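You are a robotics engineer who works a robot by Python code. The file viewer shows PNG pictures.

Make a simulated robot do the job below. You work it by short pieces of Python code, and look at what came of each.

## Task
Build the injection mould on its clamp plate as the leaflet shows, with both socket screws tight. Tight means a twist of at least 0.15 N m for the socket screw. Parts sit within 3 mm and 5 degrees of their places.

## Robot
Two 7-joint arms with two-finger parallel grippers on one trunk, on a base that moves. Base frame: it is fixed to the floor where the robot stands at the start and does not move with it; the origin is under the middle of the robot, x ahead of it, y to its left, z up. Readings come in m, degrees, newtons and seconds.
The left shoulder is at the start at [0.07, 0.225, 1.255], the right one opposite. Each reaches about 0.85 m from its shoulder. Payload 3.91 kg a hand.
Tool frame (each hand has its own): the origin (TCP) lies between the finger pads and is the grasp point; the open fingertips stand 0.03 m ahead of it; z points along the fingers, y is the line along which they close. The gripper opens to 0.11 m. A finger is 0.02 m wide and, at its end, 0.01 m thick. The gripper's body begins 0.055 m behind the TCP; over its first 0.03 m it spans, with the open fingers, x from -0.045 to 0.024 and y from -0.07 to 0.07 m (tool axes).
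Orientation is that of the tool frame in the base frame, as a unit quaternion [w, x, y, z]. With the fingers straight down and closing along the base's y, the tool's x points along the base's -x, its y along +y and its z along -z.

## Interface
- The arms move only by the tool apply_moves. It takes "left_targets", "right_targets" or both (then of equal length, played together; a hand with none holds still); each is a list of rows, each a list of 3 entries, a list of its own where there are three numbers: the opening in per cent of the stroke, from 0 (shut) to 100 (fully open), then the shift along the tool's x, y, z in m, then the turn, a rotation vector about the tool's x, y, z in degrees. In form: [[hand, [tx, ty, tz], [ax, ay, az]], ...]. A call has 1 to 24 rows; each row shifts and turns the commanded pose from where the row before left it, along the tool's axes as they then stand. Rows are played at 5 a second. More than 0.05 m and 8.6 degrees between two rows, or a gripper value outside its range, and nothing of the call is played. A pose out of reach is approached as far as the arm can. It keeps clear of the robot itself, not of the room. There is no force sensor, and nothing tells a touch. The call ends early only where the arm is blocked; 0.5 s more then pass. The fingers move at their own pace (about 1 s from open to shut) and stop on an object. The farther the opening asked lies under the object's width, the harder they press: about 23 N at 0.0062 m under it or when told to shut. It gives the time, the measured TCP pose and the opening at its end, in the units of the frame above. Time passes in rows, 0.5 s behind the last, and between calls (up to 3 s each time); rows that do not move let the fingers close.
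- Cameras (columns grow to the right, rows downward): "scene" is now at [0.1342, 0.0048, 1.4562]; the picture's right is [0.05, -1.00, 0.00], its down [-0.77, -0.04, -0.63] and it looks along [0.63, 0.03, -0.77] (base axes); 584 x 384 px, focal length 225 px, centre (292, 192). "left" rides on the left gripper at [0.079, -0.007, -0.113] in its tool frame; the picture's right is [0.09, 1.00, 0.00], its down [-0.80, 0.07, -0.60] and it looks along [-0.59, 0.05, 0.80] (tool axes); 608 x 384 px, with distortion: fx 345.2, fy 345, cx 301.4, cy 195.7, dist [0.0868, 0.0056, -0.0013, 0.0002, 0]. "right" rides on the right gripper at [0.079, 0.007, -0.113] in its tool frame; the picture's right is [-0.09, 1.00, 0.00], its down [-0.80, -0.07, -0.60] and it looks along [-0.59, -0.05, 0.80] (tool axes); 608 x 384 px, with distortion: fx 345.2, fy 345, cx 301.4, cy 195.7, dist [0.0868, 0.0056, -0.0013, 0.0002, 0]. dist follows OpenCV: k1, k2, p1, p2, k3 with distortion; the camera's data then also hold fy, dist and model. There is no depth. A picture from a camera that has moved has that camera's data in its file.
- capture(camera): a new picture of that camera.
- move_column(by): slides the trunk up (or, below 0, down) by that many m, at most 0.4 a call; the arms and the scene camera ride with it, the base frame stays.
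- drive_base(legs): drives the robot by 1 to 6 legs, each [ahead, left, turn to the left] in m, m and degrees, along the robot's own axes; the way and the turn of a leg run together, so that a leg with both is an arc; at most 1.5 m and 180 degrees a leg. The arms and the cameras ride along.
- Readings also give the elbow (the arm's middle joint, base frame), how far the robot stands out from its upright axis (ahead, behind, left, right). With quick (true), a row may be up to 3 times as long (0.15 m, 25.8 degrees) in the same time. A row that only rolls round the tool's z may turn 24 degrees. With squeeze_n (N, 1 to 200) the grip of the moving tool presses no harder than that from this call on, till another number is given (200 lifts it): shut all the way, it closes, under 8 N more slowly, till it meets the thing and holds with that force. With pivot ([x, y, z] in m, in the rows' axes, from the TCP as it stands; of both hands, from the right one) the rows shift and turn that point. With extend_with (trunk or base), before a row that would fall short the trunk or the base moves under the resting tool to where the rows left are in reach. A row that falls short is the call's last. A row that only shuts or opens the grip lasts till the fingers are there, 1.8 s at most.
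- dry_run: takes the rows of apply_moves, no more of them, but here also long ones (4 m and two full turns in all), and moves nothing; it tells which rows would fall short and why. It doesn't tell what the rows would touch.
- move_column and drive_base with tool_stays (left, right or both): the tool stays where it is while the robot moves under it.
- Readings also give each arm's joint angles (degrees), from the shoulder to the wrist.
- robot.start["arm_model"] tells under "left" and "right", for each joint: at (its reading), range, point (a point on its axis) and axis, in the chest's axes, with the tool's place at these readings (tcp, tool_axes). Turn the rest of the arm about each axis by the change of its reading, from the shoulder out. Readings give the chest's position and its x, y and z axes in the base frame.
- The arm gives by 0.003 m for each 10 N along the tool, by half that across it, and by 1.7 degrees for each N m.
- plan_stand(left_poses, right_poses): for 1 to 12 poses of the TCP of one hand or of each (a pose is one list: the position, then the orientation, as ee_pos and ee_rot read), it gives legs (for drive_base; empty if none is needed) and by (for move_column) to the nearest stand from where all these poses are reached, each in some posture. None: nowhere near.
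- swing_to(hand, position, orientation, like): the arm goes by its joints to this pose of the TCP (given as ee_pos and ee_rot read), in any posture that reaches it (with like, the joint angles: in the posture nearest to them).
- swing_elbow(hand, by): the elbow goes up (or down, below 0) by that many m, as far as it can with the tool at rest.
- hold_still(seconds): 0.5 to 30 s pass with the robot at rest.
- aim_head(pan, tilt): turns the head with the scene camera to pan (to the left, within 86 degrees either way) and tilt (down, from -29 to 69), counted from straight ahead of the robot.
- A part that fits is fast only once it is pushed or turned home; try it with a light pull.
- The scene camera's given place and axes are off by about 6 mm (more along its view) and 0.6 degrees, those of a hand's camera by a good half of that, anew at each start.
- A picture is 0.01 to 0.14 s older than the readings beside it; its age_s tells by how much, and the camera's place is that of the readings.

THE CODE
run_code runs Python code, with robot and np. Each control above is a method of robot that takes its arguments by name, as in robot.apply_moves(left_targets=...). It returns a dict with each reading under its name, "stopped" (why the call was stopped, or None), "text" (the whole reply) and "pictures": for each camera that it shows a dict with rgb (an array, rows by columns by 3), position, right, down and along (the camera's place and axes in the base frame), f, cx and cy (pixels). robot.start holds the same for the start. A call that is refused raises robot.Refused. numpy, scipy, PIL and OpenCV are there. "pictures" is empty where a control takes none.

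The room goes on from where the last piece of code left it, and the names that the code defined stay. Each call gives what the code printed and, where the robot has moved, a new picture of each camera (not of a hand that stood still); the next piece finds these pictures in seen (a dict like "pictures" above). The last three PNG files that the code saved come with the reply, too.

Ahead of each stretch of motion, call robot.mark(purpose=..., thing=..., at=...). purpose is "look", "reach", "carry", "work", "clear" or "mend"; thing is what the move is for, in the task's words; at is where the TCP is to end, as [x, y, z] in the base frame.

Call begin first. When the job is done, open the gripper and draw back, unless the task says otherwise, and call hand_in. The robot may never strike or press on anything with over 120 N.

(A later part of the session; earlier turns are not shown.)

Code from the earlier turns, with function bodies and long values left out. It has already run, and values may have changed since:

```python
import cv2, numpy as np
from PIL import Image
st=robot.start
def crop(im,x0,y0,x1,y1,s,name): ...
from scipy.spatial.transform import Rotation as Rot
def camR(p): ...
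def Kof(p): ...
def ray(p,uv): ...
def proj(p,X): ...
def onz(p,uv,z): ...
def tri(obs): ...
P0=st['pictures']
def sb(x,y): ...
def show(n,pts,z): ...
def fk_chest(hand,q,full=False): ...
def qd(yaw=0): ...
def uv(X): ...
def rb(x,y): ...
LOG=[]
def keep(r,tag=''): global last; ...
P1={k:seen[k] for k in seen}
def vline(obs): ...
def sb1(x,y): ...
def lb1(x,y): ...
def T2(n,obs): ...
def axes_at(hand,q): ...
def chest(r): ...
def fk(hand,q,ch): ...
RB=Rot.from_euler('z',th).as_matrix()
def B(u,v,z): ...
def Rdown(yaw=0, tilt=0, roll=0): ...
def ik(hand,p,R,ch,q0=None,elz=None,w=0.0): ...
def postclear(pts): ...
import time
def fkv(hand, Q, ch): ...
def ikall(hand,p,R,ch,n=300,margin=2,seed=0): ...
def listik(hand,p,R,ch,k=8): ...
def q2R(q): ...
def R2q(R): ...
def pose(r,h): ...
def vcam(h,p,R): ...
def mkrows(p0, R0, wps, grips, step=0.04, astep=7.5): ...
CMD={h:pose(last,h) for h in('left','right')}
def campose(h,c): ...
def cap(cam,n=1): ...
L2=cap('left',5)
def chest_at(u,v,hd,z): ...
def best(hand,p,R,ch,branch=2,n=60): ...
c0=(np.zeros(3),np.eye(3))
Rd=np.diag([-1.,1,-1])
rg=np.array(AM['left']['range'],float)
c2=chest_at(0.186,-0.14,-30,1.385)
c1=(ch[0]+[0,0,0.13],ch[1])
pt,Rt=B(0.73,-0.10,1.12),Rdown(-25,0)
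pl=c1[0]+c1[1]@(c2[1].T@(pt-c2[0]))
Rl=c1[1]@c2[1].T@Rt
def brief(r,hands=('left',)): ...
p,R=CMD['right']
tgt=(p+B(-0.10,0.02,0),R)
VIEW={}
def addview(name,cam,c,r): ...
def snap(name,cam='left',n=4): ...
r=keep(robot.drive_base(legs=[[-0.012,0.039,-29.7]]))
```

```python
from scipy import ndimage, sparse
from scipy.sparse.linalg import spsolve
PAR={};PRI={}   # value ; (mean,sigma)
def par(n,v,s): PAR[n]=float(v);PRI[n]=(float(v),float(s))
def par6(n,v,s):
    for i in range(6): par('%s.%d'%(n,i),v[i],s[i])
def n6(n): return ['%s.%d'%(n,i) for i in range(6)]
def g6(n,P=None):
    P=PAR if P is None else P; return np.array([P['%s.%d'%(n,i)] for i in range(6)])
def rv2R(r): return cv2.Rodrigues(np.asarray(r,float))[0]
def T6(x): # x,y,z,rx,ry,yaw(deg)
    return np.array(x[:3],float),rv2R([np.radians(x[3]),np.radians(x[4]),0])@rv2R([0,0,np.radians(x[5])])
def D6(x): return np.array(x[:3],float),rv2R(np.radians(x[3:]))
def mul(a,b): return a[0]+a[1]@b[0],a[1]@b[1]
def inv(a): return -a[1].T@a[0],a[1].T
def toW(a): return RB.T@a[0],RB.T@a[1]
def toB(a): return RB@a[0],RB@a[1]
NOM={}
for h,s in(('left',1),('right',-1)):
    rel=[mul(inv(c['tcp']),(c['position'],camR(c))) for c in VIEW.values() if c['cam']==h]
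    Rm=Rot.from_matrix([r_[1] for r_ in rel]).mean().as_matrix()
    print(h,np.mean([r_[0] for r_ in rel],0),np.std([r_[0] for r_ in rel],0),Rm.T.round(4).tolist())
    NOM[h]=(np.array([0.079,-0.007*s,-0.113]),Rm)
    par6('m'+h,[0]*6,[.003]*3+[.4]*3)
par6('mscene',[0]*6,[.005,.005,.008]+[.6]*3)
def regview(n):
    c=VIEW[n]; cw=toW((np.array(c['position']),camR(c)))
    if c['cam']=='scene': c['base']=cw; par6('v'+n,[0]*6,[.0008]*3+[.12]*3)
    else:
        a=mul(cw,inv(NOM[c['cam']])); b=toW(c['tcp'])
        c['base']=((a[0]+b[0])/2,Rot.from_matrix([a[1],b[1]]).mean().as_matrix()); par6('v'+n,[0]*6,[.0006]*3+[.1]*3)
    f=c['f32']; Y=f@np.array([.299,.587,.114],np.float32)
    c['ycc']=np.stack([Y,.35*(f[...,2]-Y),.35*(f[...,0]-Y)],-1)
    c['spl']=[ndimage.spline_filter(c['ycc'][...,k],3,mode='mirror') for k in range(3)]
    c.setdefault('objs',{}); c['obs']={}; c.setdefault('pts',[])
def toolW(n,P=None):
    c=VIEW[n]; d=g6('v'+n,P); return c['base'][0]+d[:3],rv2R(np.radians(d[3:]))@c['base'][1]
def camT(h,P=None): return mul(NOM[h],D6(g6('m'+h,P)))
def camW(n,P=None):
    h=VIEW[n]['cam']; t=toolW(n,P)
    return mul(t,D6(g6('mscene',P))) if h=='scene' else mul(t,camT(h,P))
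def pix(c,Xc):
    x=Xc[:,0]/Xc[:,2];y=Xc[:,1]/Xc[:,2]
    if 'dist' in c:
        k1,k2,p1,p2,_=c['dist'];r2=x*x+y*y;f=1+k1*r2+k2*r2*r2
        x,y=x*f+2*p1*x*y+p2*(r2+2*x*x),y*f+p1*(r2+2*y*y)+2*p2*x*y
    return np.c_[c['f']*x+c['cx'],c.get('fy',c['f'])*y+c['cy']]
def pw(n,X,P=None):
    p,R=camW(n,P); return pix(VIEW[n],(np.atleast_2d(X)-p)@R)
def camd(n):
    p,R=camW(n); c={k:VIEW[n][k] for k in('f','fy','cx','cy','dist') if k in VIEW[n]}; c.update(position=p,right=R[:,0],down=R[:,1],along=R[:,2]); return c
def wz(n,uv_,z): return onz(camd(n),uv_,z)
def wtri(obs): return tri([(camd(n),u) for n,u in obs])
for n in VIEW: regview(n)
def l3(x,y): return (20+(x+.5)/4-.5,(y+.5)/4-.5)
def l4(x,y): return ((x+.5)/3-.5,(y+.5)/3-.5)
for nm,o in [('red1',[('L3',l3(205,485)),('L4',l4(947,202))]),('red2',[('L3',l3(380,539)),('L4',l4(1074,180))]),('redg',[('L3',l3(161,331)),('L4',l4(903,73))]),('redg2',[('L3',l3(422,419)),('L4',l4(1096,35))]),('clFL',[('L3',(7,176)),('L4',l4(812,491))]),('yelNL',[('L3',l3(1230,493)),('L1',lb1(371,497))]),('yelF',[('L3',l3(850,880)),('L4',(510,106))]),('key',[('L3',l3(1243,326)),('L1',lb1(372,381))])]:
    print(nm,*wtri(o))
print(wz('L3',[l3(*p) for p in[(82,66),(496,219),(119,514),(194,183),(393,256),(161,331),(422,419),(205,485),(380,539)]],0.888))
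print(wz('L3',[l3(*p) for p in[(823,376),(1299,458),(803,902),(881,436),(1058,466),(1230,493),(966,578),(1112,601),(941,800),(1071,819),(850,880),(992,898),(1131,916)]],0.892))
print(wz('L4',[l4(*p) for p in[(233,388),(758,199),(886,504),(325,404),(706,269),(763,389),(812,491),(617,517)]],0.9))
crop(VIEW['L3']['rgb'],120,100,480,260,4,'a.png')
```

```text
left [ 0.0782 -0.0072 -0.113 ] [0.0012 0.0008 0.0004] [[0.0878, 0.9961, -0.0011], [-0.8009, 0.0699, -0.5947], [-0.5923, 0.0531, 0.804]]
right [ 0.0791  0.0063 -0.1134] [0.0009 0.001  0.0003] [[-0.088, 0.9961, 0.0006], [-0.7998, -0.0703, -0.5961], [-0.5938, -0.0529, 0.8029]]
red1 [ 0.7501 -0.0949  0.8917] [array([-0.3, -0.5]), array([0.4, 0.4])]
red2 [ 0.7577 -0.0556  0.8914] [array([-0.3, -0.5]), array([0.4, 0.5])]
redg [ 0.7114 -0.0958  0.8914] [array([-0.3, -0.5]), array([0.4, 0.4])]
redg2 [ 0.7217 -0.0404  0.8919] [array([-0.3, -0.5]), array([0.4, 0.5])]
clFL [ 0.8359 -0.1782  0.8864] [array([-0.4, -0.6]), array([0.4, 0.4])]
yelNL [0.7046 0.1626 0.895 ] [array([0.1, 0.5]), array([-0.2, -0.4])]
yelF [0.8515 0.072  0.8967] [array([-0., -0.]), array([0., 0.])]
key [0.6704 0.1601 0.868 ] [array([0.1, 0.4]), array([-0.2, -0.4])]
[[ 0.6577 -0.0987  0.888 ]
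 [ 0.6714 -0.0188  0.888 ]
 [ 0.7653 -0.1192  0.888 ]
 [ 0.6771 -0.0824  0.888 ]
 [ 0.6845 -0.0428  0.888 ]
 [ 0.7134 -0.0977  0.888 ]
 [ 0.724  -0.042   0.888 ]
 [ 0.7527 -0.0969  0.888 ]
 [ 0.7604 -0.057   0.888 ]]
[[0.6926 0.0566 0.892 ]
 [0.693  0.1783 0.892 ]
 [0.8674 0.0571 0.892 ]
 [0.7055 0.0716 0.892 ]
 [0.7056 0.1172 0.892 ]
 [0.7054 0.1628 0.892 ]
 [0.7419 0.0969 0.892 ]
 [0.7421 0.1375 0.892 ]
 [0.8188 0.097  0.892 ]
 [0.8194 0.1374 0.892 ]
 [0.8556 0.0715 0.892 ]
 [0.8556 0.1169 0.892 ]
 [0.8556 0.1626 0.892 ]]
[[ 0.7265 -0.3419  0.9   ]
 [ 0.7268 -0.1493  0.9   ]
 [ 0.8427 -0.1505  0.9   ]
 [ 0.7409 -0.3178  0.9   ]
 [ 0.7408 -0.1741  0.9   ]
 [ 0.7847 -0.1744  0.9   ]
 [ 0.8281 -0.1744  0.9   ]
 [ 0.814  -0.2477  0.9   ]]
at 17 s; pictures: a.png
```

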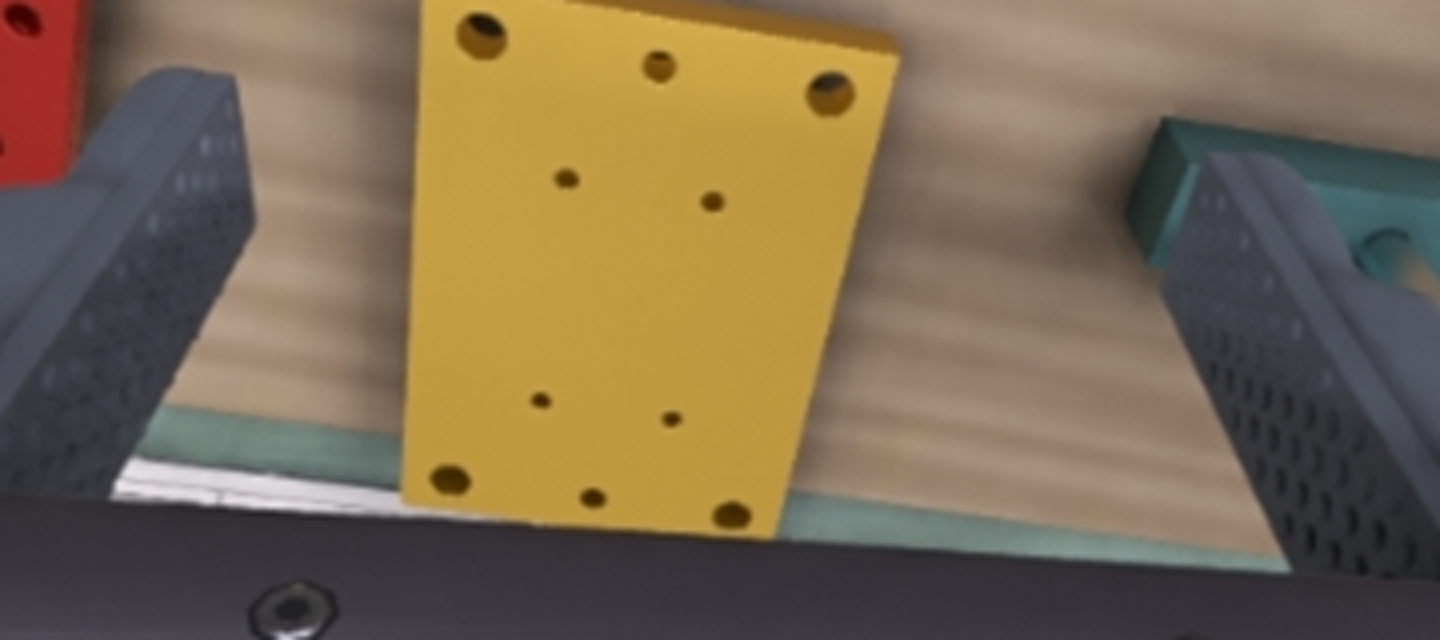

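```python
SH=dict(px=.075,py=.0456,ex=.0385,ey=.020,gy=.028,
 cL=.2,cW=.121,cT=.02,cR=.006,cS=.004,gR=.003,gH=.03,
 rL=.108,rW=.08,rT=.009,rP=.005,rG=.004,
 bL=.108,bW=.08,bT=.007,bE=.003,bG=.004,
 yL=.175,yW=.121,yT=.012,yP=.006,yS=.004,yE=.003,
 sL=.121,sW=.026,sH=.042,sP=.006,sS=.004,
 kL=.175,kW=.121,kT=.04,kP=.006,kS=.0065,kB=.004,
 oL=.1,oW=.06,oT=.02,oE=.003,
 hL=.17,hW=.035,hT=.012,hD=.045,hR=.005,
 HL=.17,HW=.035,HT=.025,HD=.045,HR=.006,
 pR=.002,pL=.07,PR=.005,PL=.1)
for k,v in SH.items(): par(k,v,.005)
sg=[(1,1),(1,-1),(-1,1),(-1,-1)]
GEO={
'clamp':lambda P:[('box',P['cL'],P['cW'],P['cT'])]+[('hole',a*P['px'],b*P['py'],P['cR']) for a,b in sg]+[('hole',a*P['px'],0,P['cS']) for a in(1,-1)]+[('cyl',0,b*P['gy'],P['gR'],0,P['gH'],0) for b in(1,-1)],
'red':lambda P:[('box',P['rL'],P['rW'],P['rT'])]+[('hole',a*P['ex'],b*P['ey'],P['rP']) for a,b in sg]+[('hole',0,b*P['gy'],P['rG']) for b in(1,-1)],
'blue':lambda P:[('box',P['bL'],P['bW'],P['bT'])]+[('hole',a*P['ex'],b*P['ey'],P['bE']) for a,b in sg]+[('hole',0,b*P['gy'],P['bG']) for b in(1,-1)],
'yel':lambda P:[('box',P['yL'],P['yW'],P['yT'])]+[('hole',a*P['px'],b*P['py'],P['yP']) for a,b in sg]+[('hole',a*P['px'],0,P['yS']) for a in(1,-1)]+[('hole',a*P['ex'],b*P['ey'],P['yE']) for a,b in sg],
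'sp':lambda P:[('box',P['sW'],P['sL'],P['sH'])]+[('hole',0,b*P['py'],P['sP']) for b in(1,-1)]+[('hole',0,0,P['sS'])],
'cav':lambda P:[('box',P['kL'],P['kW'],P['kT'])]+[('hole',a*P['px'],b*P['py'],P['kP']) for a,b in sg]+[('hole',a*P['px'],0,P['kS']) for a in(1,-1)]+[('hole',0,0,P['kB'])],
'core':lambda P:[('box',P['oL'],P['oW'],P['oT'])]+[('hole',a*P['ex'],b*P['ey'],P['oE']) for a,b in sg],
'hold':lambda P:[('box',P['hL'],P['hW'],P['hT'])]+[('hole',(i-1.5)*P['hD'],0,P['hR']) for i in range(4)],
'Hold':lambda P:[('box',P['HL'],P['HW'],P['HT'])]+[('hole',(i-1.5)*P['HD'],0,P['HR']) for i in range(4)],
}
class Rec(dict):
    def __init__(s,d): s.d=d;s.k=set()
    def __getitem__(s,k): s.k.add(k);return s.d[k]
def shapekeys(kind): r_=Rec(PAR);GEO[kind](r_);return sorted(r_.k)
NB=24;NH=20;NC=16
_tb=np.linspace(-.46,.46,NB);_ah=np.arange(NH)*2*np.pi/NH;_tc=np.linspace(.06,.9,NC)
_ch=np.c_[np.cos(_ah),np.sin(_ah),0*_ah];_th=np.c_[-np.sin(_ah),np.cos(_ah),0*_ah]
_bx=[];_bt=[];_bk=[]
for z in(0,-1):
    for s in(-.5,.5):
        _bx+= [np.c_[_tb,s+0*_tb,z+0*_tb],np.c_[s+0*_tb,_tb,z+0*_tb]];_bt+=[np.tile([1,0,0],(NB,1)),np.tile([0,1,0],(NB,1))];_bk+=[np.full(2*NB,1 if z==0 else 2)]
for a,b in sg:
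    _bx.append(np.c_[np.full(6,a/2),np.full(6,b/2),-np.linspace(.15,.85,6)]);_bt.append(np.tile([0,0,1],(6,1)));_bk.append(np.full(6,3))
_bx=np.vstack(_bx);_bt=np.vstack(_bt).astype(float);_bk=np.concatenate(_bk)
def samples(kind,P,cp,full=False):
    X=[];T=[];K=[];I=[]
    for j,g in enumerate(GEO[kind](P)):
        n0=len(X)
        if g[0]=='box':
            X.append(_bx*np.array(g[1:4]))
            if full: T.append(_bt);K.append(_bk)
        elif g[0]=='hole':
            X.append(_ch*g[3]+[g[1],g[2],g[4] if len(g)>4 else 0])
            if full: T.append(_th);K.append(np.full(NH,0))
        elif g[0]=='cyl':
            _,x,y,r,z0,z1,top=g; d=np.array([cp[0]-x,cp[1]-y]);D=max(np.hypot(*d),r*1.01);a0=np.arctan2(d[1],d[0]);da=np.arccos(r/D)
            for s in(1,-1):
                X.append(np.c_[np.full(NC,x+r*np.cos(a0+s*da)),np.full(NC,y+r*np.sin(a0+s*da)),z0+(z1-z0)*_tc])
                if full: T.append(np.tile([0,0,1.],(NC,1)));K.append(np.full(NC,4))
            if top&1:
                X.append(_ch*r+[x,y,z1])
                if full: T.append(_th);K.append(np.full(NH,5))
            if top&2:
                X.append(_ch*r+[x,y,z0])
                if full: T.append(_th);K.append(np.full(NH,6))
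        if full: I+=[np.full(len(x_),j) for x_ in X[n0:]]
    X=np.vstack(X)
    return (X,np.vstack(T),np.concatenate(K),np.concatenate(I)) if full else X
def objW(n,spec,P=None):
    # spec=(kind,posename,parent): parent 'w', 'tool' or another spec
    T=T6(g6(spec[1],P))
    if spec[2]=='w': return T
    if spec[2]=='tool': return mul(toolW(n,P),T)
    if spec[2]=='cam': return mul(mul(camW(n,P),inv(NOM[VIEW[n]['cam']])),T)
    return mul(objW(n,spec[2],P),T)
def posekeys(spec): return n6(spec[1])+(posekeys(spec[2]) if isinstance(spec[2],tuple) else [])
def hit(kind,o,X,shr):
    # is the segment camera o -> X (part frame) blocked by the part's solids
    d=X-o; L=np.linalg.norm(d,axis=1); out=np.zeros(len(X),bool); tmax=1-0.0012/L
    with np.errstate(all='ignore'):
      for g in GEO[kind](PAR):
        if g[0]=='box':
            lo=np.array([-g[1]/2,-g[2]/2,-g[3]])+[shr,shr,max(shr,1e-4)];hi=np.array([g[1]/2,g[2]/2,0])-[shr,shr,max(shr,1e-4)]
            t1=(lo-o)/d;t2=(hi-o)/d;a=np.minimum(t1,t2).max(1);b=np.maximum(t1,t2).min(1)
            out|=(a<b)&(a<tmax)&(b>0)
        elif g[0]=='cyl':
            _,x,y,r,z0,z1,top=g; r=r-shr; oo=o[:2]-[x,y];A=(d[:,:2]**2).sum(1);Bq=d[:,:2]@oo;C=oo@oo-r*r;ds=Bq*Bq-A*C
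            ta=(-Bq-np.sqrt(ds))/A;tb=(-Bq+np.sqrt(ds))/A;t1=(z0+shr-o[2])/d[:,2];t2=(z1-shr-o[2])/d[:,2]
            a=np.maximum(ta,np.minimum(t1,t2));b=np.minimum(tb,np.maximum(t1,t2))
            out|=(ds>0)&(a<b)&(a<tmax)&(b>0)
    return out
def gripmask(n):
    c=VIEW[n];H,W=c['rgb'].shape[:2];m=np.zeros((H,W),np.uint8)
    if c['cam']=='scene': return m,[]
    poly=np.array([(0,240),(25,212),(85,212),(95,218),(555,244),(608,290),(608,384),(0,384)]) if c['cam']=='left' else np.array([(0,285),(25,256),(505,230),(590,228),(608,250),(608,384),(0,384)])
    cv2.fillPoly(m,[poly.astype(np.int32)],1)
    return m,None
def fingerhit(n,Xw,mg=0.0015):
    c=VIEW[n]
    if c['cam']=='scene': return np.zeros(len(Xw),bool)
    Ti=inv(toolW(n));X=Xw@Ti[1].T+Ti[0];o=camT(c['cam'])[0];d=X-o;w=c['grip']/2;out=np.zeros(len(X),bool)
    for s in(1,-1):
      for (th_,z1) in((.0105,.03),(.014,.008),(.018,-.005),(.024,-.02)):
        lo=np.array([-.0105-mg,min(s*(w-mg*.3),s*(w+th_+mg)),-.06]);hi=np.array([.0105+mg,max(s*(w-mg*.3),s*(w+th_+mg)),z1+mg])
        with np.errstate(all='ignore'):
            t1=(lo-o)/d;t2=(hi-o)/d;a=np.minimum(t1,t2).max(1);b=np.maximum(t1,t2).min(1)
        out|=(a<b)&(a<1.02)
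    return out
def visible(n,name):
    c=VIEW[n];spec=c['objs'][name];T=objW(n,spec);cp,cR=camW(n);o=T[1].T@(cp-T[0])
    X,Tn,K,I=samples(spec[0],PAR,o,True);Xw=X@T[1].T+T[0];Xc=(Xw-cp)@cR
    ok=(Xc[:,2]>.03)&(np.abs(Xc[:,0])<1.5*Xc[:,2])&(np.abs(Xc[:,1])<Xc[:,2])
    u=pix(c,Xc);t=pix(c,(Xw+1e-4*Tn@T[1].T-cp)@cR)-u;t/=np.linalg.norm(t,axis=1)[:,None]+1e-12;nn=np.c_[t[:,1],-t[:,0]]
    H,W=c['rgb'].shape[:2];ok&=(u[:,0]>3)&(u[:,0]<W-4)&(u[:,1]>3)&(u[:,1]<H-4)
    m,_=gripmask(n)
    if 'xmask' in c: m=m|c['xmask']
    ui=np.clip(np.nan_to_num(u),0,[W-1,H-1]).astype(int);ok&=m[ui[:,1],ui[:,0]]==0
    ok&=~fingerhit(n,Xw)
    for nm,sp in c['objs'].items():
        Ti=inv(objW(n,sp));ok&=~hit(sp[0],Ti[1]@cp+Ti[0],Xw@Ti[1].T+Ti[0],1.5e-4 if nm==name else -0.0008)
    return u,nn,K,I,ok
def overlay(n,box=None,s=3,fn='a.png',show_obs=True,gain=1.0,flip=False):
    c=VIEW[n];H,W=c['rgb'].shape[:2];x0,y0,x1,y1=box or (0,0,W,H if c['cam']=='scene' else 256)
    im=cv2.resize(np.clip(c['f32'][y0:y1,x0:x1]*gain,0,255).astype(np.uint8),None,fx=s,fy=s,interpolation=cv2.INTER_CUBIC)
    def dot(p,col,r=1): cv2.circle(im,(int(round(((p[0]-x0+.5)*s-.5)*8)),int(round(((p[1]-y0+.5)*s-.5)*8))),r*8,col,-1,cv2.LINE_AA,3)
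    for nm in c['objs']:
        u,nn,K,I,ok=visible(n,nm)
        for p in u[ok]: dot(p,(0,255,0))
        if show_obs and nm in c['obs']:
            for p in c['obs'][nm]['m']: dot(p,(255,0,255))
    if flip: im=im[::-1,::-1]
    if fn: Image.fromarray(np.ascontiguousarray(im)).save(fn)
    return im
WORLD={}
def place(name,kind,x,y,z,yaw,pn=None,s=.01,flat=True,parent='w'):
    pn=pn or name+'0';par6(pn,[x,y,z,0,0,yaw],[s,s,s]+([.03,.03] if flat else [2,2])+[5]);WORLD[name]=(kind,pn,parent)
place('red','red',.7175,-.069,.890,-10.7);place('yel','yel',.779,.1172,.895,0);place('clamp','clamp',.788,-.248,.895,90)
a=wz('L4',[l4(*p) for p in[(187,138),(319,31),(318,239),(409,171)]],0.888);print(a)
cb=a[:2].mean(0);d=a[2:].mean(0)-cb;place('blue','blue',cb[0],cb[1],.888,np.degrees(np.arctan2(d[1],d[0])))
a=wz('R0',[rb(493,197),rb(848,221),rb(528,419),rb(849,426)],0.922);print(a)
for i in(0,1):
    cb=a[2*i:2*i+2].mean(0);d=a[2*i+1]-a[2*i];place('sp%d'%i,'sp',cb[0],cb[1],.922,np.degrees(np.arctan2(d[1],d[0]))-90)
a=wz('L1',[lb1(394,77),lb1(935,134)],0.92);print(a);d=a[1]-a[0];yw=np.arctan2(d[1],d[0]);cb=a.mean(0)+.0456*np.array([-np.sin(yw),np.cos(yw),0]);place('cav','cav',cb[0],cb[1],.92,np.degrees(yw))
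a=wz('L1',[lb1(641,285),lb1(1033,317)],0.892);print(a);d=a[1]-a[0];place('hold','hold',*a.mean(0),np.degrees(np.arctan2(d[1],d[0])))
a=wz('L1',[lb1(671,566),lb1(1007,590)],0.905);print(a);d=a[1]-a[0];place('Hold','Hold',*a.mean(0),np.degrees(np.arctan2(d[1],d[0])))
for n in VIEW: VIEW[n]['objs']=dict(WORLD)
def stack(ims,fn='a.png'):
    w=max(i.shape[1] for i in ims);Image.fromarray(np.vstack([np.pad(i,((0,4),(0,w-i.shape[1]),(0,0))) for i in ims])).save(fn)
stack([overlay(n,s=2,fn=None) for n in('L1','L3','L4')],'a.png')
stack([overlay(n,s=2,fn=None) for n in('R0','R1','R3')],'b.png')
```

```text
[[ 0.6597 -0.3062  0.888 ]
 [ 0.6483 -0.2507  0.888 ]
 [ 0.6956 -0.2903  0.888 ]
 [ 0.6872 -0.2505  0.888 ]]
[[ 0.4707 -0.1955  0.922 ]
 [ 0.4762 -0.1061  0.922 ]
 [ 0.5378 -0.1845  0.922 ]
 [ 0.5388 -0.0949  0.922 ]]
[[0.5559 0.1885 0.92  ]
 [0.5577 0.3371 0.92  ]]
[[0.6163 0.2586 0.892 ]
 [0.6175 0.3911 0.892 ]]
[[0.7205 0.2775 0.905 ]
 [0.7213 0.4088 0.905 ]]
at 17 s; pictures: a.png, b.png
```

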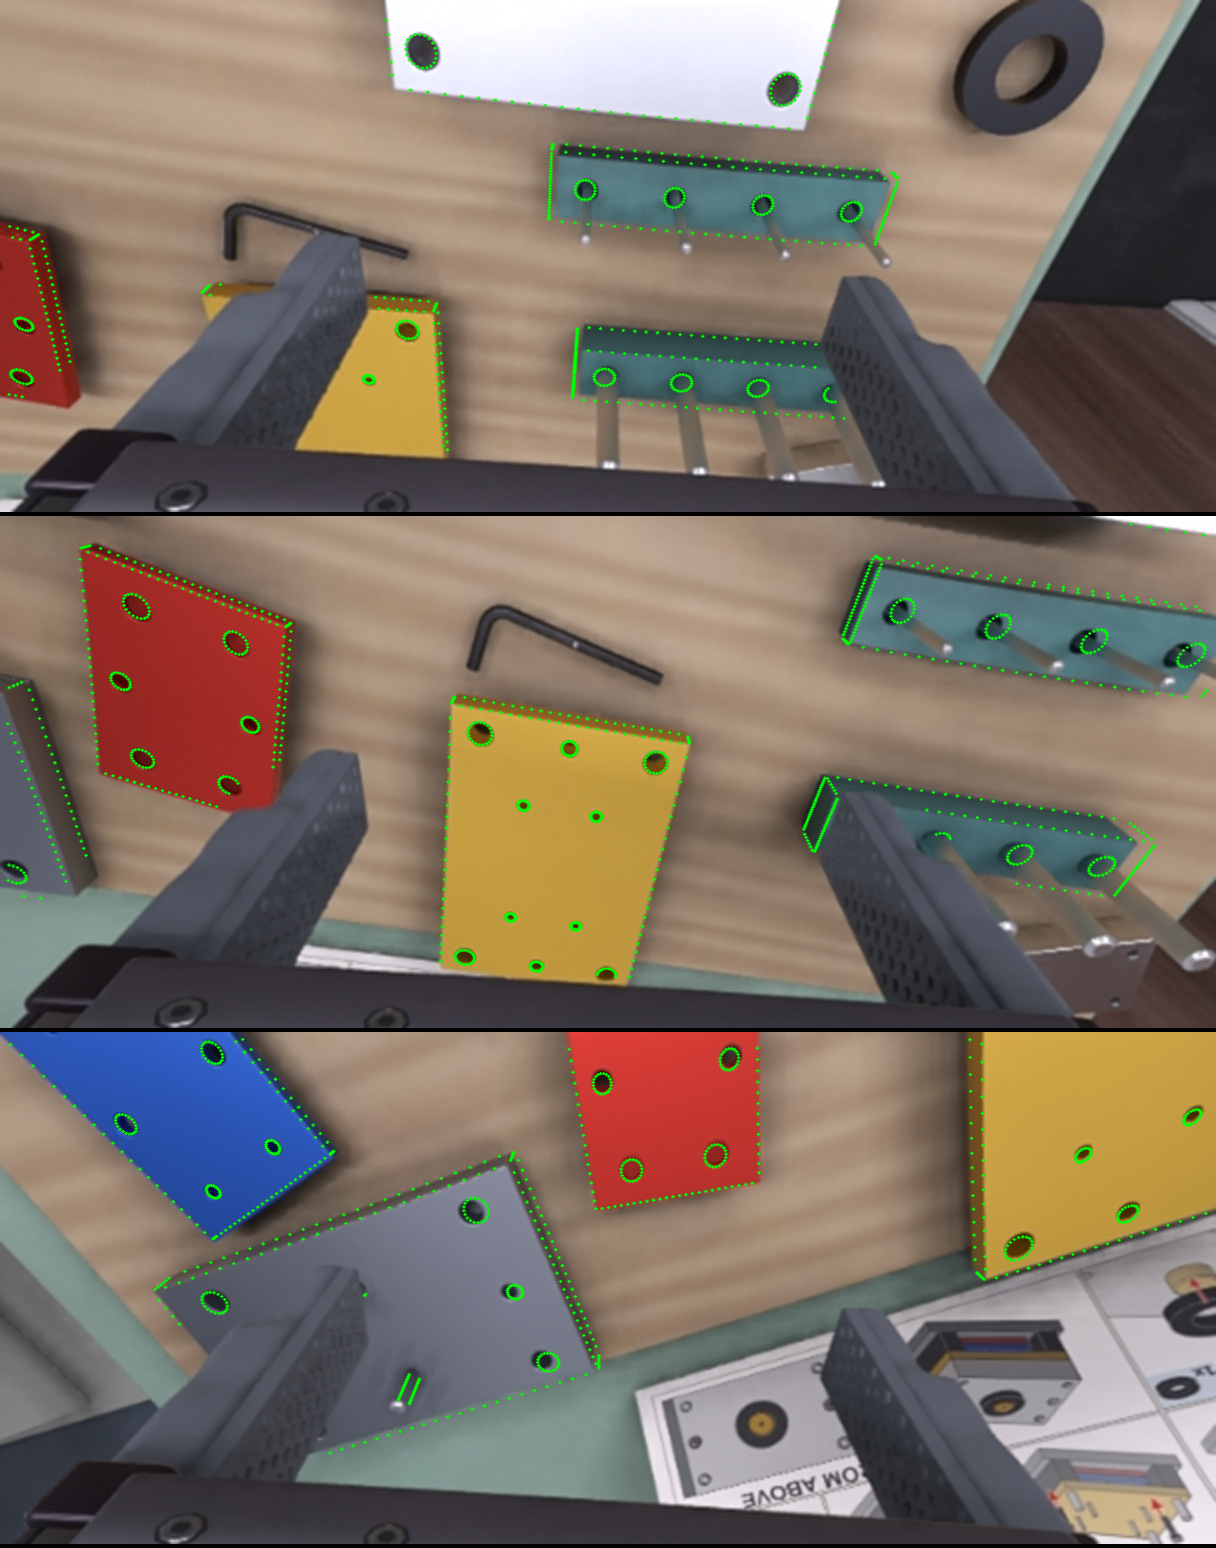

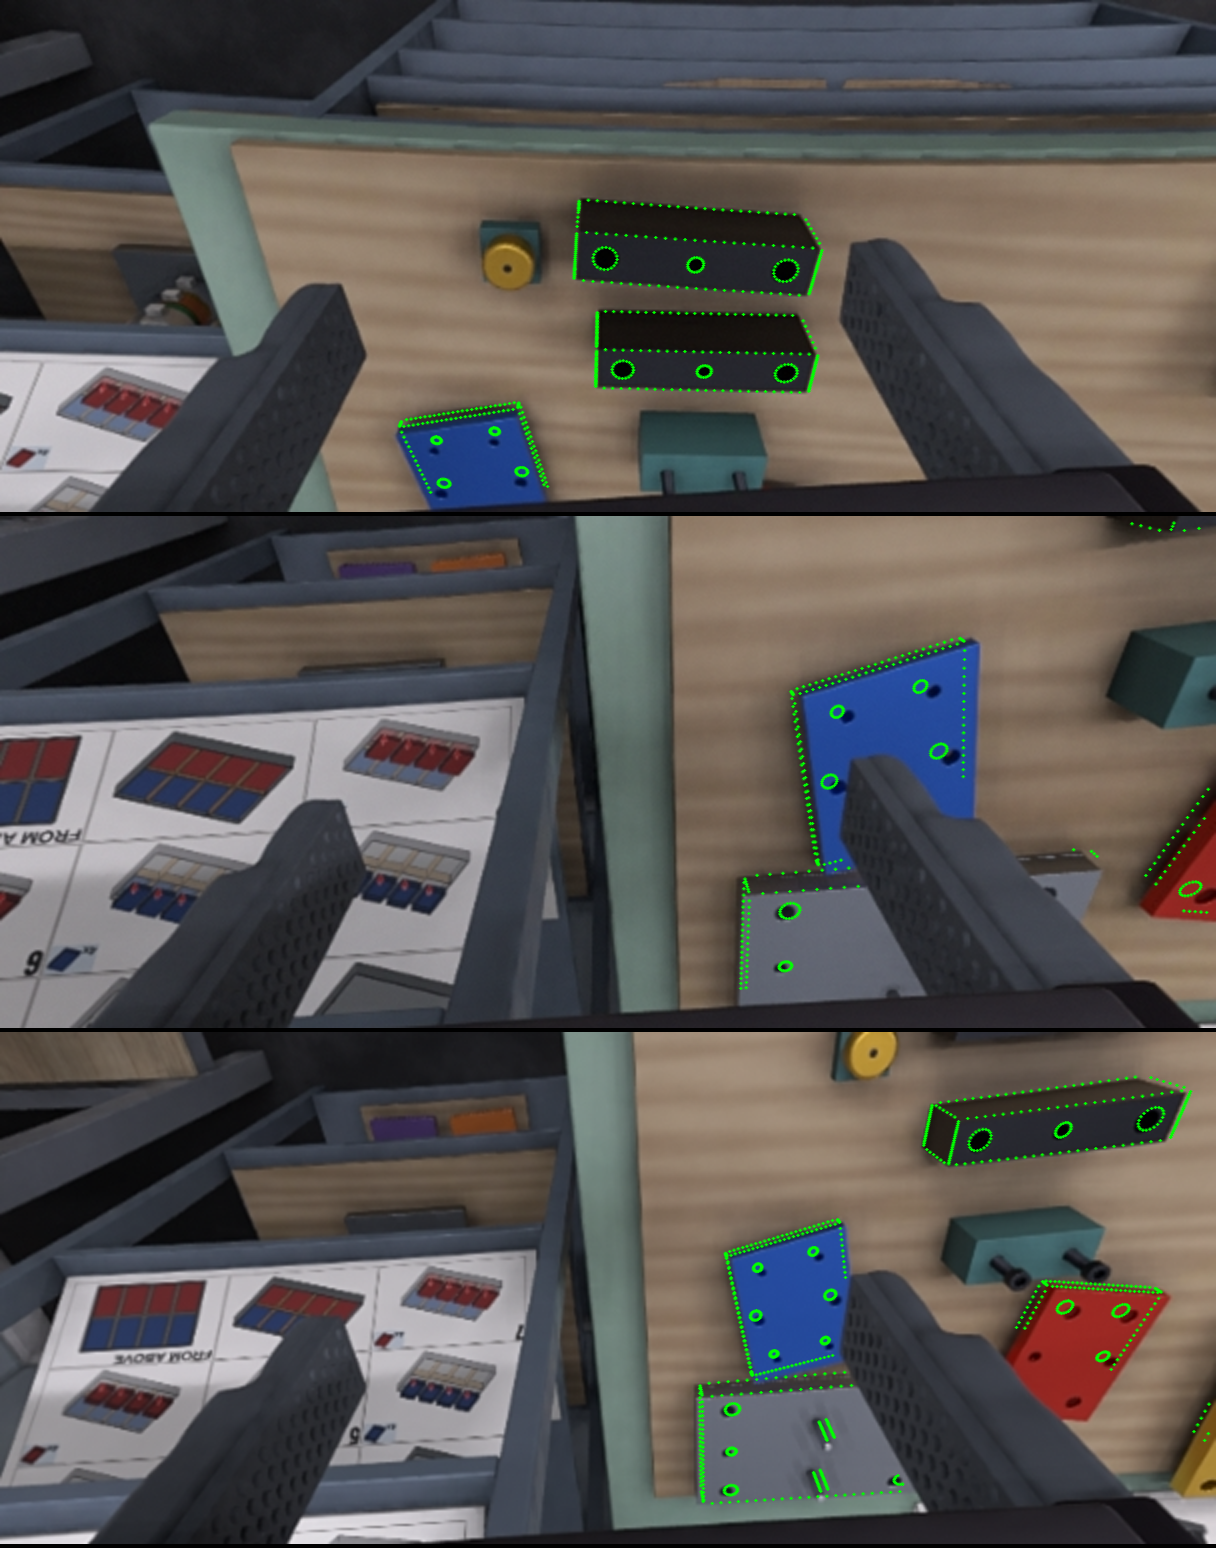

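```python
def measure(n,rad=2.5,names=None,kinds=(0,1,2,3,4,5,6),gmin=4.0):
    c=VIEW[n]
    for nm in (names or c['objs']):
        if nm not in c['objs']: continue
        u,nn,K,I,ok=visible(n,nm); ok&=np.isin(K,kinds)
        if c['objs'][nm][0] in SKIPK: ok&=~np.isin(K,SKIPK[c['objs'][nm][0]])
        idx=np.where(ok)[0]
        if len(idx)==0: c['obs'].pop(nm,None);continue
        u,nn,K,I=u[idx],nn[idx],K[idx],I[idx]; tt=np.c_[-nn[:,1],nn[:,0]]
        s=np.arange(-rad-.75,rad+.76,.125); prof=0
        for o in(-1,0,1):
            pp=u[:,None]+s[None,:,None]*nn[:,None]+(o*np.where(np.isin(K,(0,5,6)),.35,1.2))[:,None,None]*tt[:,None]
            prof=prof+np.stack([ndimage.map_coordinates(sp_,[pp[...,1],pp[...,0]],order=3,prefilter=False,mode='mirror') for sp_ in c['spl']],-1)/3
        g=np.linalg.norm(prof[:,8:]-prof[:,:-8],axis=2); sc=s[4:-4]
        pk=np.zeros_like(g,bool);pk[:,1:-1]=(g[:,1:-1]>=g[:,:-2])&(g[:,1:-1]>g[:,2:])
        w=np.where(pk,np.sqrt(g)*np.exp(-.5*(sc/(rad*.7))**2),0);j=w.argmax(1);ar=np.arange(len(j));good=(w[ar,j]>0)&(g[ar,j]>gmin);j=np.clip(j,1,g.shape[1]-2)
        a,b,d=g[ar,j-1],g[ar,j],g[ar,j+1];off=sc[j]+.125*np.clip(.5*(a-d)/(a-2*b+d-1e-9),-1,1)
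        sig=np.choose(K,[.45,.6,1.2,1.2,.6,.6,.8])*np.sqrt(1+(12/b)**2)*(2.0 if c['cam']=='scene' else 1)
        # small holes: neighbouring samples are not independent
        for k in np.unique(I[K==0]):
            q=(I==k)&(K==0)
            if q.sum()>2: sig[q]*=max(1,(3.5/max(np.ptp(u[q],axis=0).max()/2,1)))
        c['obs'][nm]=dict(i=idx[good],m=(u+off[:,None]*nn)[good],n=nn[good],s=sig[good],K=K[good],I=I[good])
SKIPK={}
def grpres(n,nm,P):
    c=VIEW[n];spec=c['objs'][nm];o=c['obs'][nm];T=objW(n,spec,P);cp,cR=camW(n,P)
    X=samples(spec[0],P,T[1].T@(cp-T[0]))[o['i']]
    return ((pix(c,(X@T[1].T+T[0]-cp)@cR)-o['m'])*o['n']).sum(1)/o['s']
def addpt(n,spec,fn,uv_,sig=.5,tag='init'):
    r_=Rec(PAR);fn(r_);VIEW[n]['pts'].append(dict(spec=spec,fn=fn,uv=np.array(uv_,float),s=sig,tag=tag,k=sorted(r_.k)))
def ptres(n,q,P):
    X=np.array(q['fn'](P),float)
    if q['spec']=='tool': T=toolW(n,P)
    elif q['spec']=='w': T=(np.zeros(3),np.eye(3))
    else: T=objW(n,q['spec'],P)
    return (pw(n,T[0]+T[1]@X,P)[0]-q['uv'])/q['s']
EXTRA={}   # name: (fn(P)->residuals, keys)
def extra(name,fn): r_=Rec(PAR);fn(r_);EXTRA[name]=(fn,sorted(r_.k))
def solve(views,free=None,iters=4,verbose=True,edges=True,cov=None):
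    G=[]
    for n in views:
        c=VIEW[n];base=n6('v'+n)+n6('m'+c['cam'])
        if edges:
          for nm,o in c['obs'].items():
            if len(o['i']) and nm in c['objs']: G.append((lambda P,n=n,nm=nm:grpres(n,nm,P),base+posekeys(c['objs'][nm])+shapekeys(c['objs'][nm][0]),1.0))
        for q in c['pts']: G.append((lambda P,n=n,q=q:ptres(n,q,P),base+q['k']+(posekeys(q['spec']) if isinstance(q['spec'],tuple) else []),3.0))
    used=set(k for g in G for k in g[1])
    for fn,ks in EXTRA.values():
        if used&set(ks): G.append((lambda P,fn=fn:np.atleast_1d(fn(P)),ks,1e3))
    keys=sorted(set(k for g in G for k in g[1] if PRI[k][1]>0 and (free is None or free(k))));ix={k:i for i,k in enumerate(keys)}
    sg_=np.array([PRI[k][1] for k in keys]);mu=np.array([PRI[k][0] for k in keys])
    for it in range(iters):
        x=np.array([PAR[k] for k in keys]);Hm=np.eye(len(keys));b=(x-mu)/sg_;rs=[]
        for fn,ks,cc in G:
            ks=[k for k in dict.fromkeys(ks) if k in ix];r0=fn(PAR);rs.append(r0)
            if not ks: continue
            J=np.empty((len(r0),len(ks)))
            for j,k in enumerate(ks):
                v=PAR[k];h=1e-4*PRI[k][1];PAR[k]=v+h;J[:,j]=(fn(PAR)-r0)/1e-4;PAR[k]=v
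            w=1/(1+(r0/cc)**2) if not(it==0 and cc>2) else np.ones(len(r0));ii=[ix[k] for k in ks]
            Hm[np.ix_(ii,ii)]+=J.T@(J*w[:,None]);b[ii]+=J.T@(w*r0)
        dx=-np.linalg.solve(Hm,b)
        for k,d,s_ in zip(keys,dx,sg_): PAR[k]+=d*s_
    global SIG,COV
    C=np.linalg.inv(Hm);SIG=dict(zip(keys,np.sqrt(np.diag(C))*sg_));COV=(ix,C*np.outer(sg_,sg_))
    if verbose: rs=np.concatenate(rs);print('n',len(rs),'med',np.median(np.abs(rs)).round(3),'step',np.abs(dx).max().round(3))
def hp(kind,j): return lambda P:(GEO[kind](P)[j][1],GEO[kind](P)[j][2],0)
def addholes(n,name,uvs,sig=.6):
    spec=VIEW[n]['objs'][name];T=objW(n,spec);g=GEO[spec[0]](PAR);js=[j for j in range(len(g)) if g[j][0] in('hole',)]
    pr=pw(n,np.array([T[0]+T[1]@np.array([g[j][1],g[j][2],0]) for j in js]))
    for u in uvs: addpt(n,spec,hp(spec[0],js[np.argmin(np.linalg.norm(pr-u,axis=1))]),u,sig)
addholes('L3','red',[l3(*p) for p in[(194,183),(393,256),(161,331),(422,419),(205,485),(380,539)]])
addholes('L3','yel',[l3(*p) for p in[(881,436),(1230,493),(850,880),(1131,916)]]);addholes('L3','clamp',[(7,176)]);addholes('L3','hold',[(448,47),(494,56),(541,63)],1.5)
addholes('L4','red',[l4(947,202),l4(1074,180),l4(903,73),l4(1096,35)]);addholes('L4','yel',[(510,106),(564,89),(541.5,59.5)])
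addholes('L4','clamp',[l4(*p) for p in[(325,404),(706,269),(763,389),(812,491)]]);addholes('L4','blue',[l4(*p) for p in[(187,138),(319,31),(318,239),(409,171)]])
addholes('L1','cav',[lb1(394,77),lb1(935,134)]);addholes('L1','hold',[lb1(641,285),lb1(1033,317)]);addholes('L1','yel',[lb1(371,497),lb1(314,571)]);addholes('L1','Hold',[lb1(671,566),lb1(1007,590)],1.5);addholes('L0','cav',[(63,180)])
addholes('R0','sp0',[rb(493,197),rb(848,221)]);addholes('R0','sp1',[rb(528,419),rb(849,426)]);addholes('R0','blue',[rb(148,582),rb(268,565),rb(162,667),rb(321,645)])
addholes('R1','blue',[(423.5,100),(466.5,87.5),(475.5,120.5)]);addholes('R1','clamp',[(392.5,198),(390,226)])
addholes('R3','blue',[(381,120),(409,112),(380,144),(388,164)],1);addholes('R3','clamp',[(364,189),(363,210.5),(363,231),(447,225)],1);addholes('R3','red',[(536,140),(564,141),(555,165),(536.5,185)],1);addholes('R3','sp1',[(491,55),(573,44)],1)
for n,f,pts in(('S0',sb,dict(clamp=[(890,152),(898,217),(1055,164)],cav=[(441,310),(260,288),(409,407),(212,380)],yel=[(513,204),(613,215),(541,102),(632,110)],sp0=[(827,449),(962,472)])),('S1',sb1,dict(clamp=[(1040,231),(1042,148),(1218,151),(1230,237)],cav=[(465,419),(242,408),(396,564),(151,549)],yel=[(594,254),(711,258),(651,117),(754,119)],sp0=[(905,566),(1060,582)]))):
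    for k,v in pts.items(): addholes(n,k,[f(*p) for p in v],.6)
par('zt',.88,.01)
for nm,t in(('red','rT'),('blue','bT'),('yel','yT'),('clamp','cT'),('sp0','sH'),('sp1','sH'),('cav','kT'),('hold','hT'),('Hold','HT')):
    extra('on_'+nm,lambda P,nm=nm,t=t:(P[nm+'0.2']-P[t]-P['zt'])/.001)
t0=time.time();solve(list(VIEW),edges=False,iters=5);print(time.time()-t0)
def show6(*ns):
    for n in ns: print(n,np.round(g6(n)*[1e3,1e3,1e3,1,1,1],2),'+-',np.round([SIG.get(k,0)*s for k,s in zip(n6(n),[1e3]*3+[1]*3)],2))
def showsh(ks=None): print({k:round(PAR[k]*1e3,2) for k in (ks or list(SH)+['zt']) if k in SIG})
show6('mleft','mright','mscene','red0','blue0','clamp0','yel0','cav0','sp00');showsh()
crop(VIEW['L2']['rgb'],130,100,480,240,4,'a.png');crop(VIEW['R1']['rgb'],130,100,480,240,4,'b.png')
```

```text
n 193 med 0.153 step 0.0
2.3384432792663574
mleft [ 0.46  1.15 -2.94  0.01 -0.23  0.13] +- [1.7  1.99 1.79 0.23 0.17 0.13]
mright [ 0.76 -0.48  3.7   0.31  0.06 -0.05] +- [1.9  2.01 1.81 0.22 0.2  0.16]
mscene [-0.8   2.84 -0.3  -0.48 -0.43  0.29] +- [2.47 3.01 2.17 0.24 0.19 0.16]
red0 [715.   -68.39 896.    -0.    -0.   -10.95] +- [1.8  1.66 2.08 0.03 0.03 0.29]
blue0 [ 652.43 -275.9   895.15    0.      0.     11.55] +- [1.69 1.57 2.01 0.03 0.03 0.33]
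clamp0 [ 787.09 -251.46  893.12   -0.     -0.     89.82] +- [1.94 1.7  2.14 0.03 0.03 0.24]
yel0 [776.86 116.09 899.9   -0.    -0.    -0.25] +- [1.97 1.91 2.15 0.03 0.03 0.23]
cav0 [510.98 262.42 923.98  -0.     0.    89.06] +- [1.71 1.79 2.07 0.03 0.03 0.23]
sp00 [ 473.96 -149.01  916.79   -0.      0.     -3.46] +- [1.68 1.5  2.35 0.03 0.03 0.52]
{'px': np.float64(74.05), 'py': np.float64(44.98), 'ex': np.float64(37.97), 'ey': np.float64(20.02), 'gy': np.float64(28.03), 'cL': np.float64(200.0), 'cW': np.float64(121.0), 'cT': np.float64(11.93), 'cR': np.float64(6.0), 'cS': np.float64(4.0), 'gR': np.float64(3.0), 'gH': np.float64(30.0), 'rL': np.float64(108.0), 'rW': np.float64(80.0), 'rT': np.float64(14.28), 'rP': np.float64(5.0), 'rG': np.float64(4.0), 'bL': np.float64(108.0), 'bW': np.float64(80.0), 'bT': np.float64(13.38), 'bE': np.float64(3.0), 'bG': np.float64(4.0), 'yL': np.float64(175.0), 'yW': np.float64(121.0), 'yT': np.float64(18.14), 'yP': np.float64(6.0), 'yS': np.float64(4.0), 'yE': np.float64(3.0), 'sL': np.float64(121.0), 'sW': np.float64(26.0), 'sH': np.float64(35.39), 'sP': np.float64(6.0), 'sS': np.float64(4.0), 'kL': np.float64(175.0), 'kW': np.float64(121.0), 'kT': np.float64(42.37), 'kP': np.float64(6.0), 'kS': np.float64(6.5), 'kB': np.float64(4.0), 'hL': np.float64(170.0), 'hW': np.float64(35.0), 'hT': np.float64(7.24), 'hD': np.float64(44.97), 'hR': np.float64(5.0), 'HL': np.float64(170.0), 'HW': np.float64(35.0), 'HT': np.float64(24.64), 'HD': np.float64(43.99), 'HR': np.float64(6.0), 'zt': np.float64(881.51)}
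at 17 s; pictures: a.png, b.png
```

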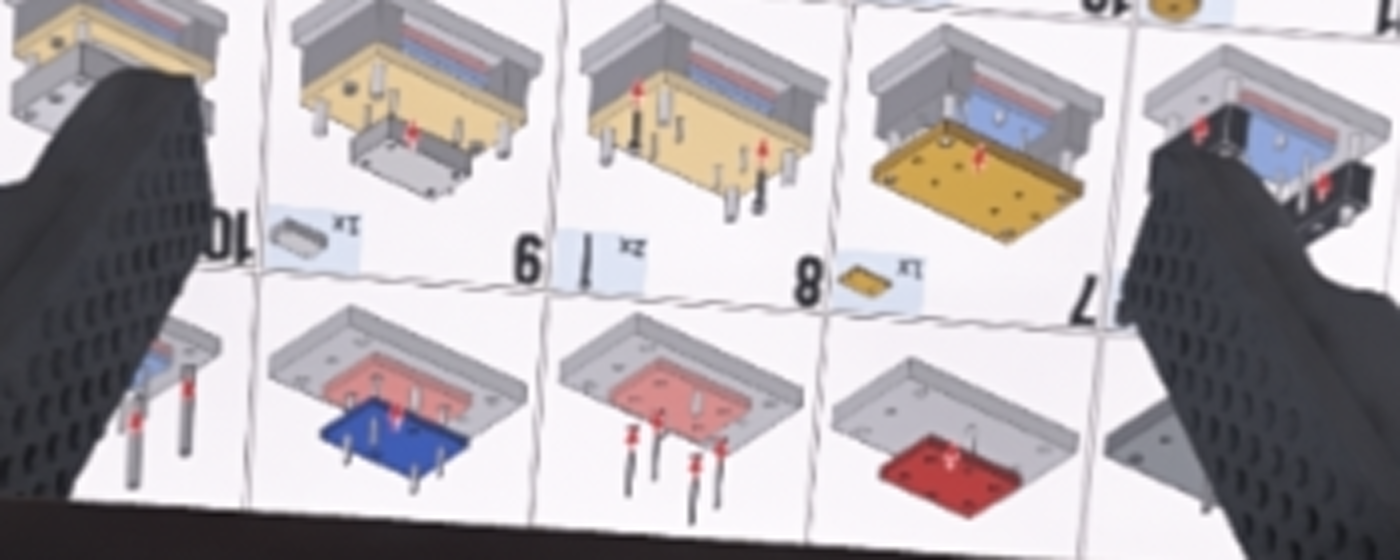

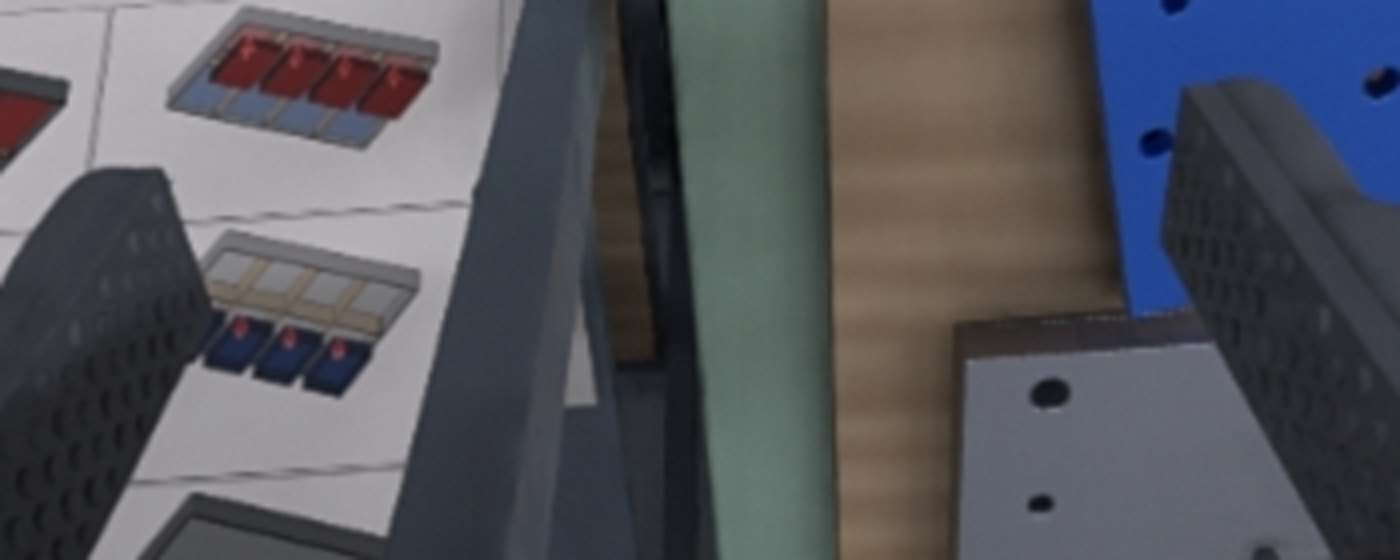

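```python
for nm in('red','blue','yel','cav'): EXTRA.pop('on_'+nm)
for k in('rT','bT','yT','cT','sH','kT','hT','HT'): PAR[k]=SH[k]
PAR['zt']=.874
HV=[n for n in VIEW if n[0]!='S' and n!='L2']
def fit(views,rads=(3,2,1.5),free=None,iters=2,names=None,kinds=(0,1,2,3,4,5,6),verbose=False,also=()):
    for rad in rads:
        for n in views: measure(n,rad,names,kinds)
        solve(list(views)+[a for a in also if a not in views],free,iters,verbose=verbose or rad==rads[-1])
t0=time.time();fit(HV,(3,3),kinds=(0,1),also=('S0','S1'));fit(HV,(3,2,1.5),also=('S0','S1'));print(time.time()-t0)
show6('mleft','mright','mscene','red0','blue0','clamp0','yel0','cav0','sp00','sp10','hold0','Hold0');
def showsh(ks=None): print({k:float(round(PAR[k]*1e3,2)) for k in (ks or list(SH)+['zt']) if k in SIG})
showsh()
stack([overlay(n,s=2,fn=None) for n in('L1','L3','L4')],'a.png')
def zoom(n,box,s,gain=1.):
    x0,y0,x1,y1=box;return cv2.resize(np.clip(VIEW[n]['f32'][y0:y1,x0:x1]*gain,0,255).astype(np.uint8),None,fx=s,fy=s,interpolation=cv2.INTER_CUBIC)
stack([np.hstack([zoom(n,(140,105,200,185),10),zoom(n,(395,115,455,195),10)]) for n in('L1','L3')],'b.png')
stack([np.hstack([zoom(n,(140,125,200,205),10,1.6),zoom(n,(405,105,465,185),10,1.6)]) for n in('R0','R3')],'c.png')
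```

```text
n 3445 med 0.202 step 0.214
n 3461 med 0.182 step 0.047
n 4743 med 0.166 step 0.09
8.663202285766602
mleft [-0.07  1.82 -3.99  0.03 -0.1   0.17] +- [1.35 1.56 1.61 0.09 0.09 0.09]
mright [ 1.01 -1.04  3.45  0.22  0.11  0.02] +- [1.23 1.52 1.57 0.1  0.1  0.1 ]
mscene [-0.8   3.05 -0.77 -0.43 -0.47  0.34] +- [2.25 2.66 1.91 0.21 0.18 0.14]
red0 [715.09 -67.94 897.01   0.     0.   -10.87] +- [1.39 1.37 1.81 0.03 0.03 0.11]
blue0 [ 652.45 -275.51  895.11   -0.     -0.     11.54] +- [1.3  1.28 1.81 0.03 0.03 0.12]
clamp0 [ 787.32 -251.27  892.82   -0.     -0.     89.62] +- [1.47 1.43 1.82 0.03 0.03 0.11]
yel0 [776.82 116.5  901.03  -0.     0.    -0.29] +- [1.53 1.52 1.81 0.03 0.03 0.1 ]
cav0 [510.68 262.73 925.1   -0.     0.    89.12] +- [1.39 1.42 1.83 0.03 0.03 0.11]
sp00 [ 474.32 -148.26  916.42   -0.     -0.     -3.8 ] +- [1.16 1.15 1.83 0.03 0.03 0.17]
sp10 [ 539.24 -137.27  916.51   -0.     -0.     -0.81] +- [1.19 1.19 1.8  0.03 0.03 0.14]
hold0 [618.86 325.29 889.01  -0.    -0.    89.27] +- [1.53 1.57 1.84 0.03 0.03 0.11]
Hold0 [724.34 344.08 900.93  -0.    -0.    89.34] +- [1.67 1.68 1.84 0.03 0.03 0.14]
{'px': 74.02, 'py': 45.05, 'ex': 38.0, 'ey': 20.0, 'gy': 28.05, 'cL': 199.99, 'cW': 120.15, 'cT': 21.37, 'cR': 5.89, 'cS': 4.09, 'gR': 4.06, 'gH': 29.99, 'rL': 109.84, 'rW': 79.58, 'rT': 11.55, 'rP': 5.41, 'rG': 4.31, 'bL': 110.41, 'bW': 79.59, 'bT': 8.3, 'bE': 2.95, 'bG': 4.18, 'yL': 174.36, 'yW': 120.2, 'yT': 15.52, 'yP': 6.2, 'yS': 4.16, 'yE': 3.0, 'sL': 119.8, 'sW': 25.84, 'sH': 44.57, 'sP': 6.01, 'sS': 4.1, 'kL': 173.74, 'kW': 119.9, 'kT': 39.07, 'kP': 6.49, 'kS': 6.5, 'kB': 4.0, 'hL': 167.12, 'hW': 32.29, 'hT': 17.16, 'hD': 45.1, 'hR': 5.41, 'HL': 167.2, 'HW': 32.21, 'HT': 29.67, 'HD': 45.18, 'HR': 6.68, 'zt': 871.69}
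at 17 s; pictures: a.png, b.png, c.png
```

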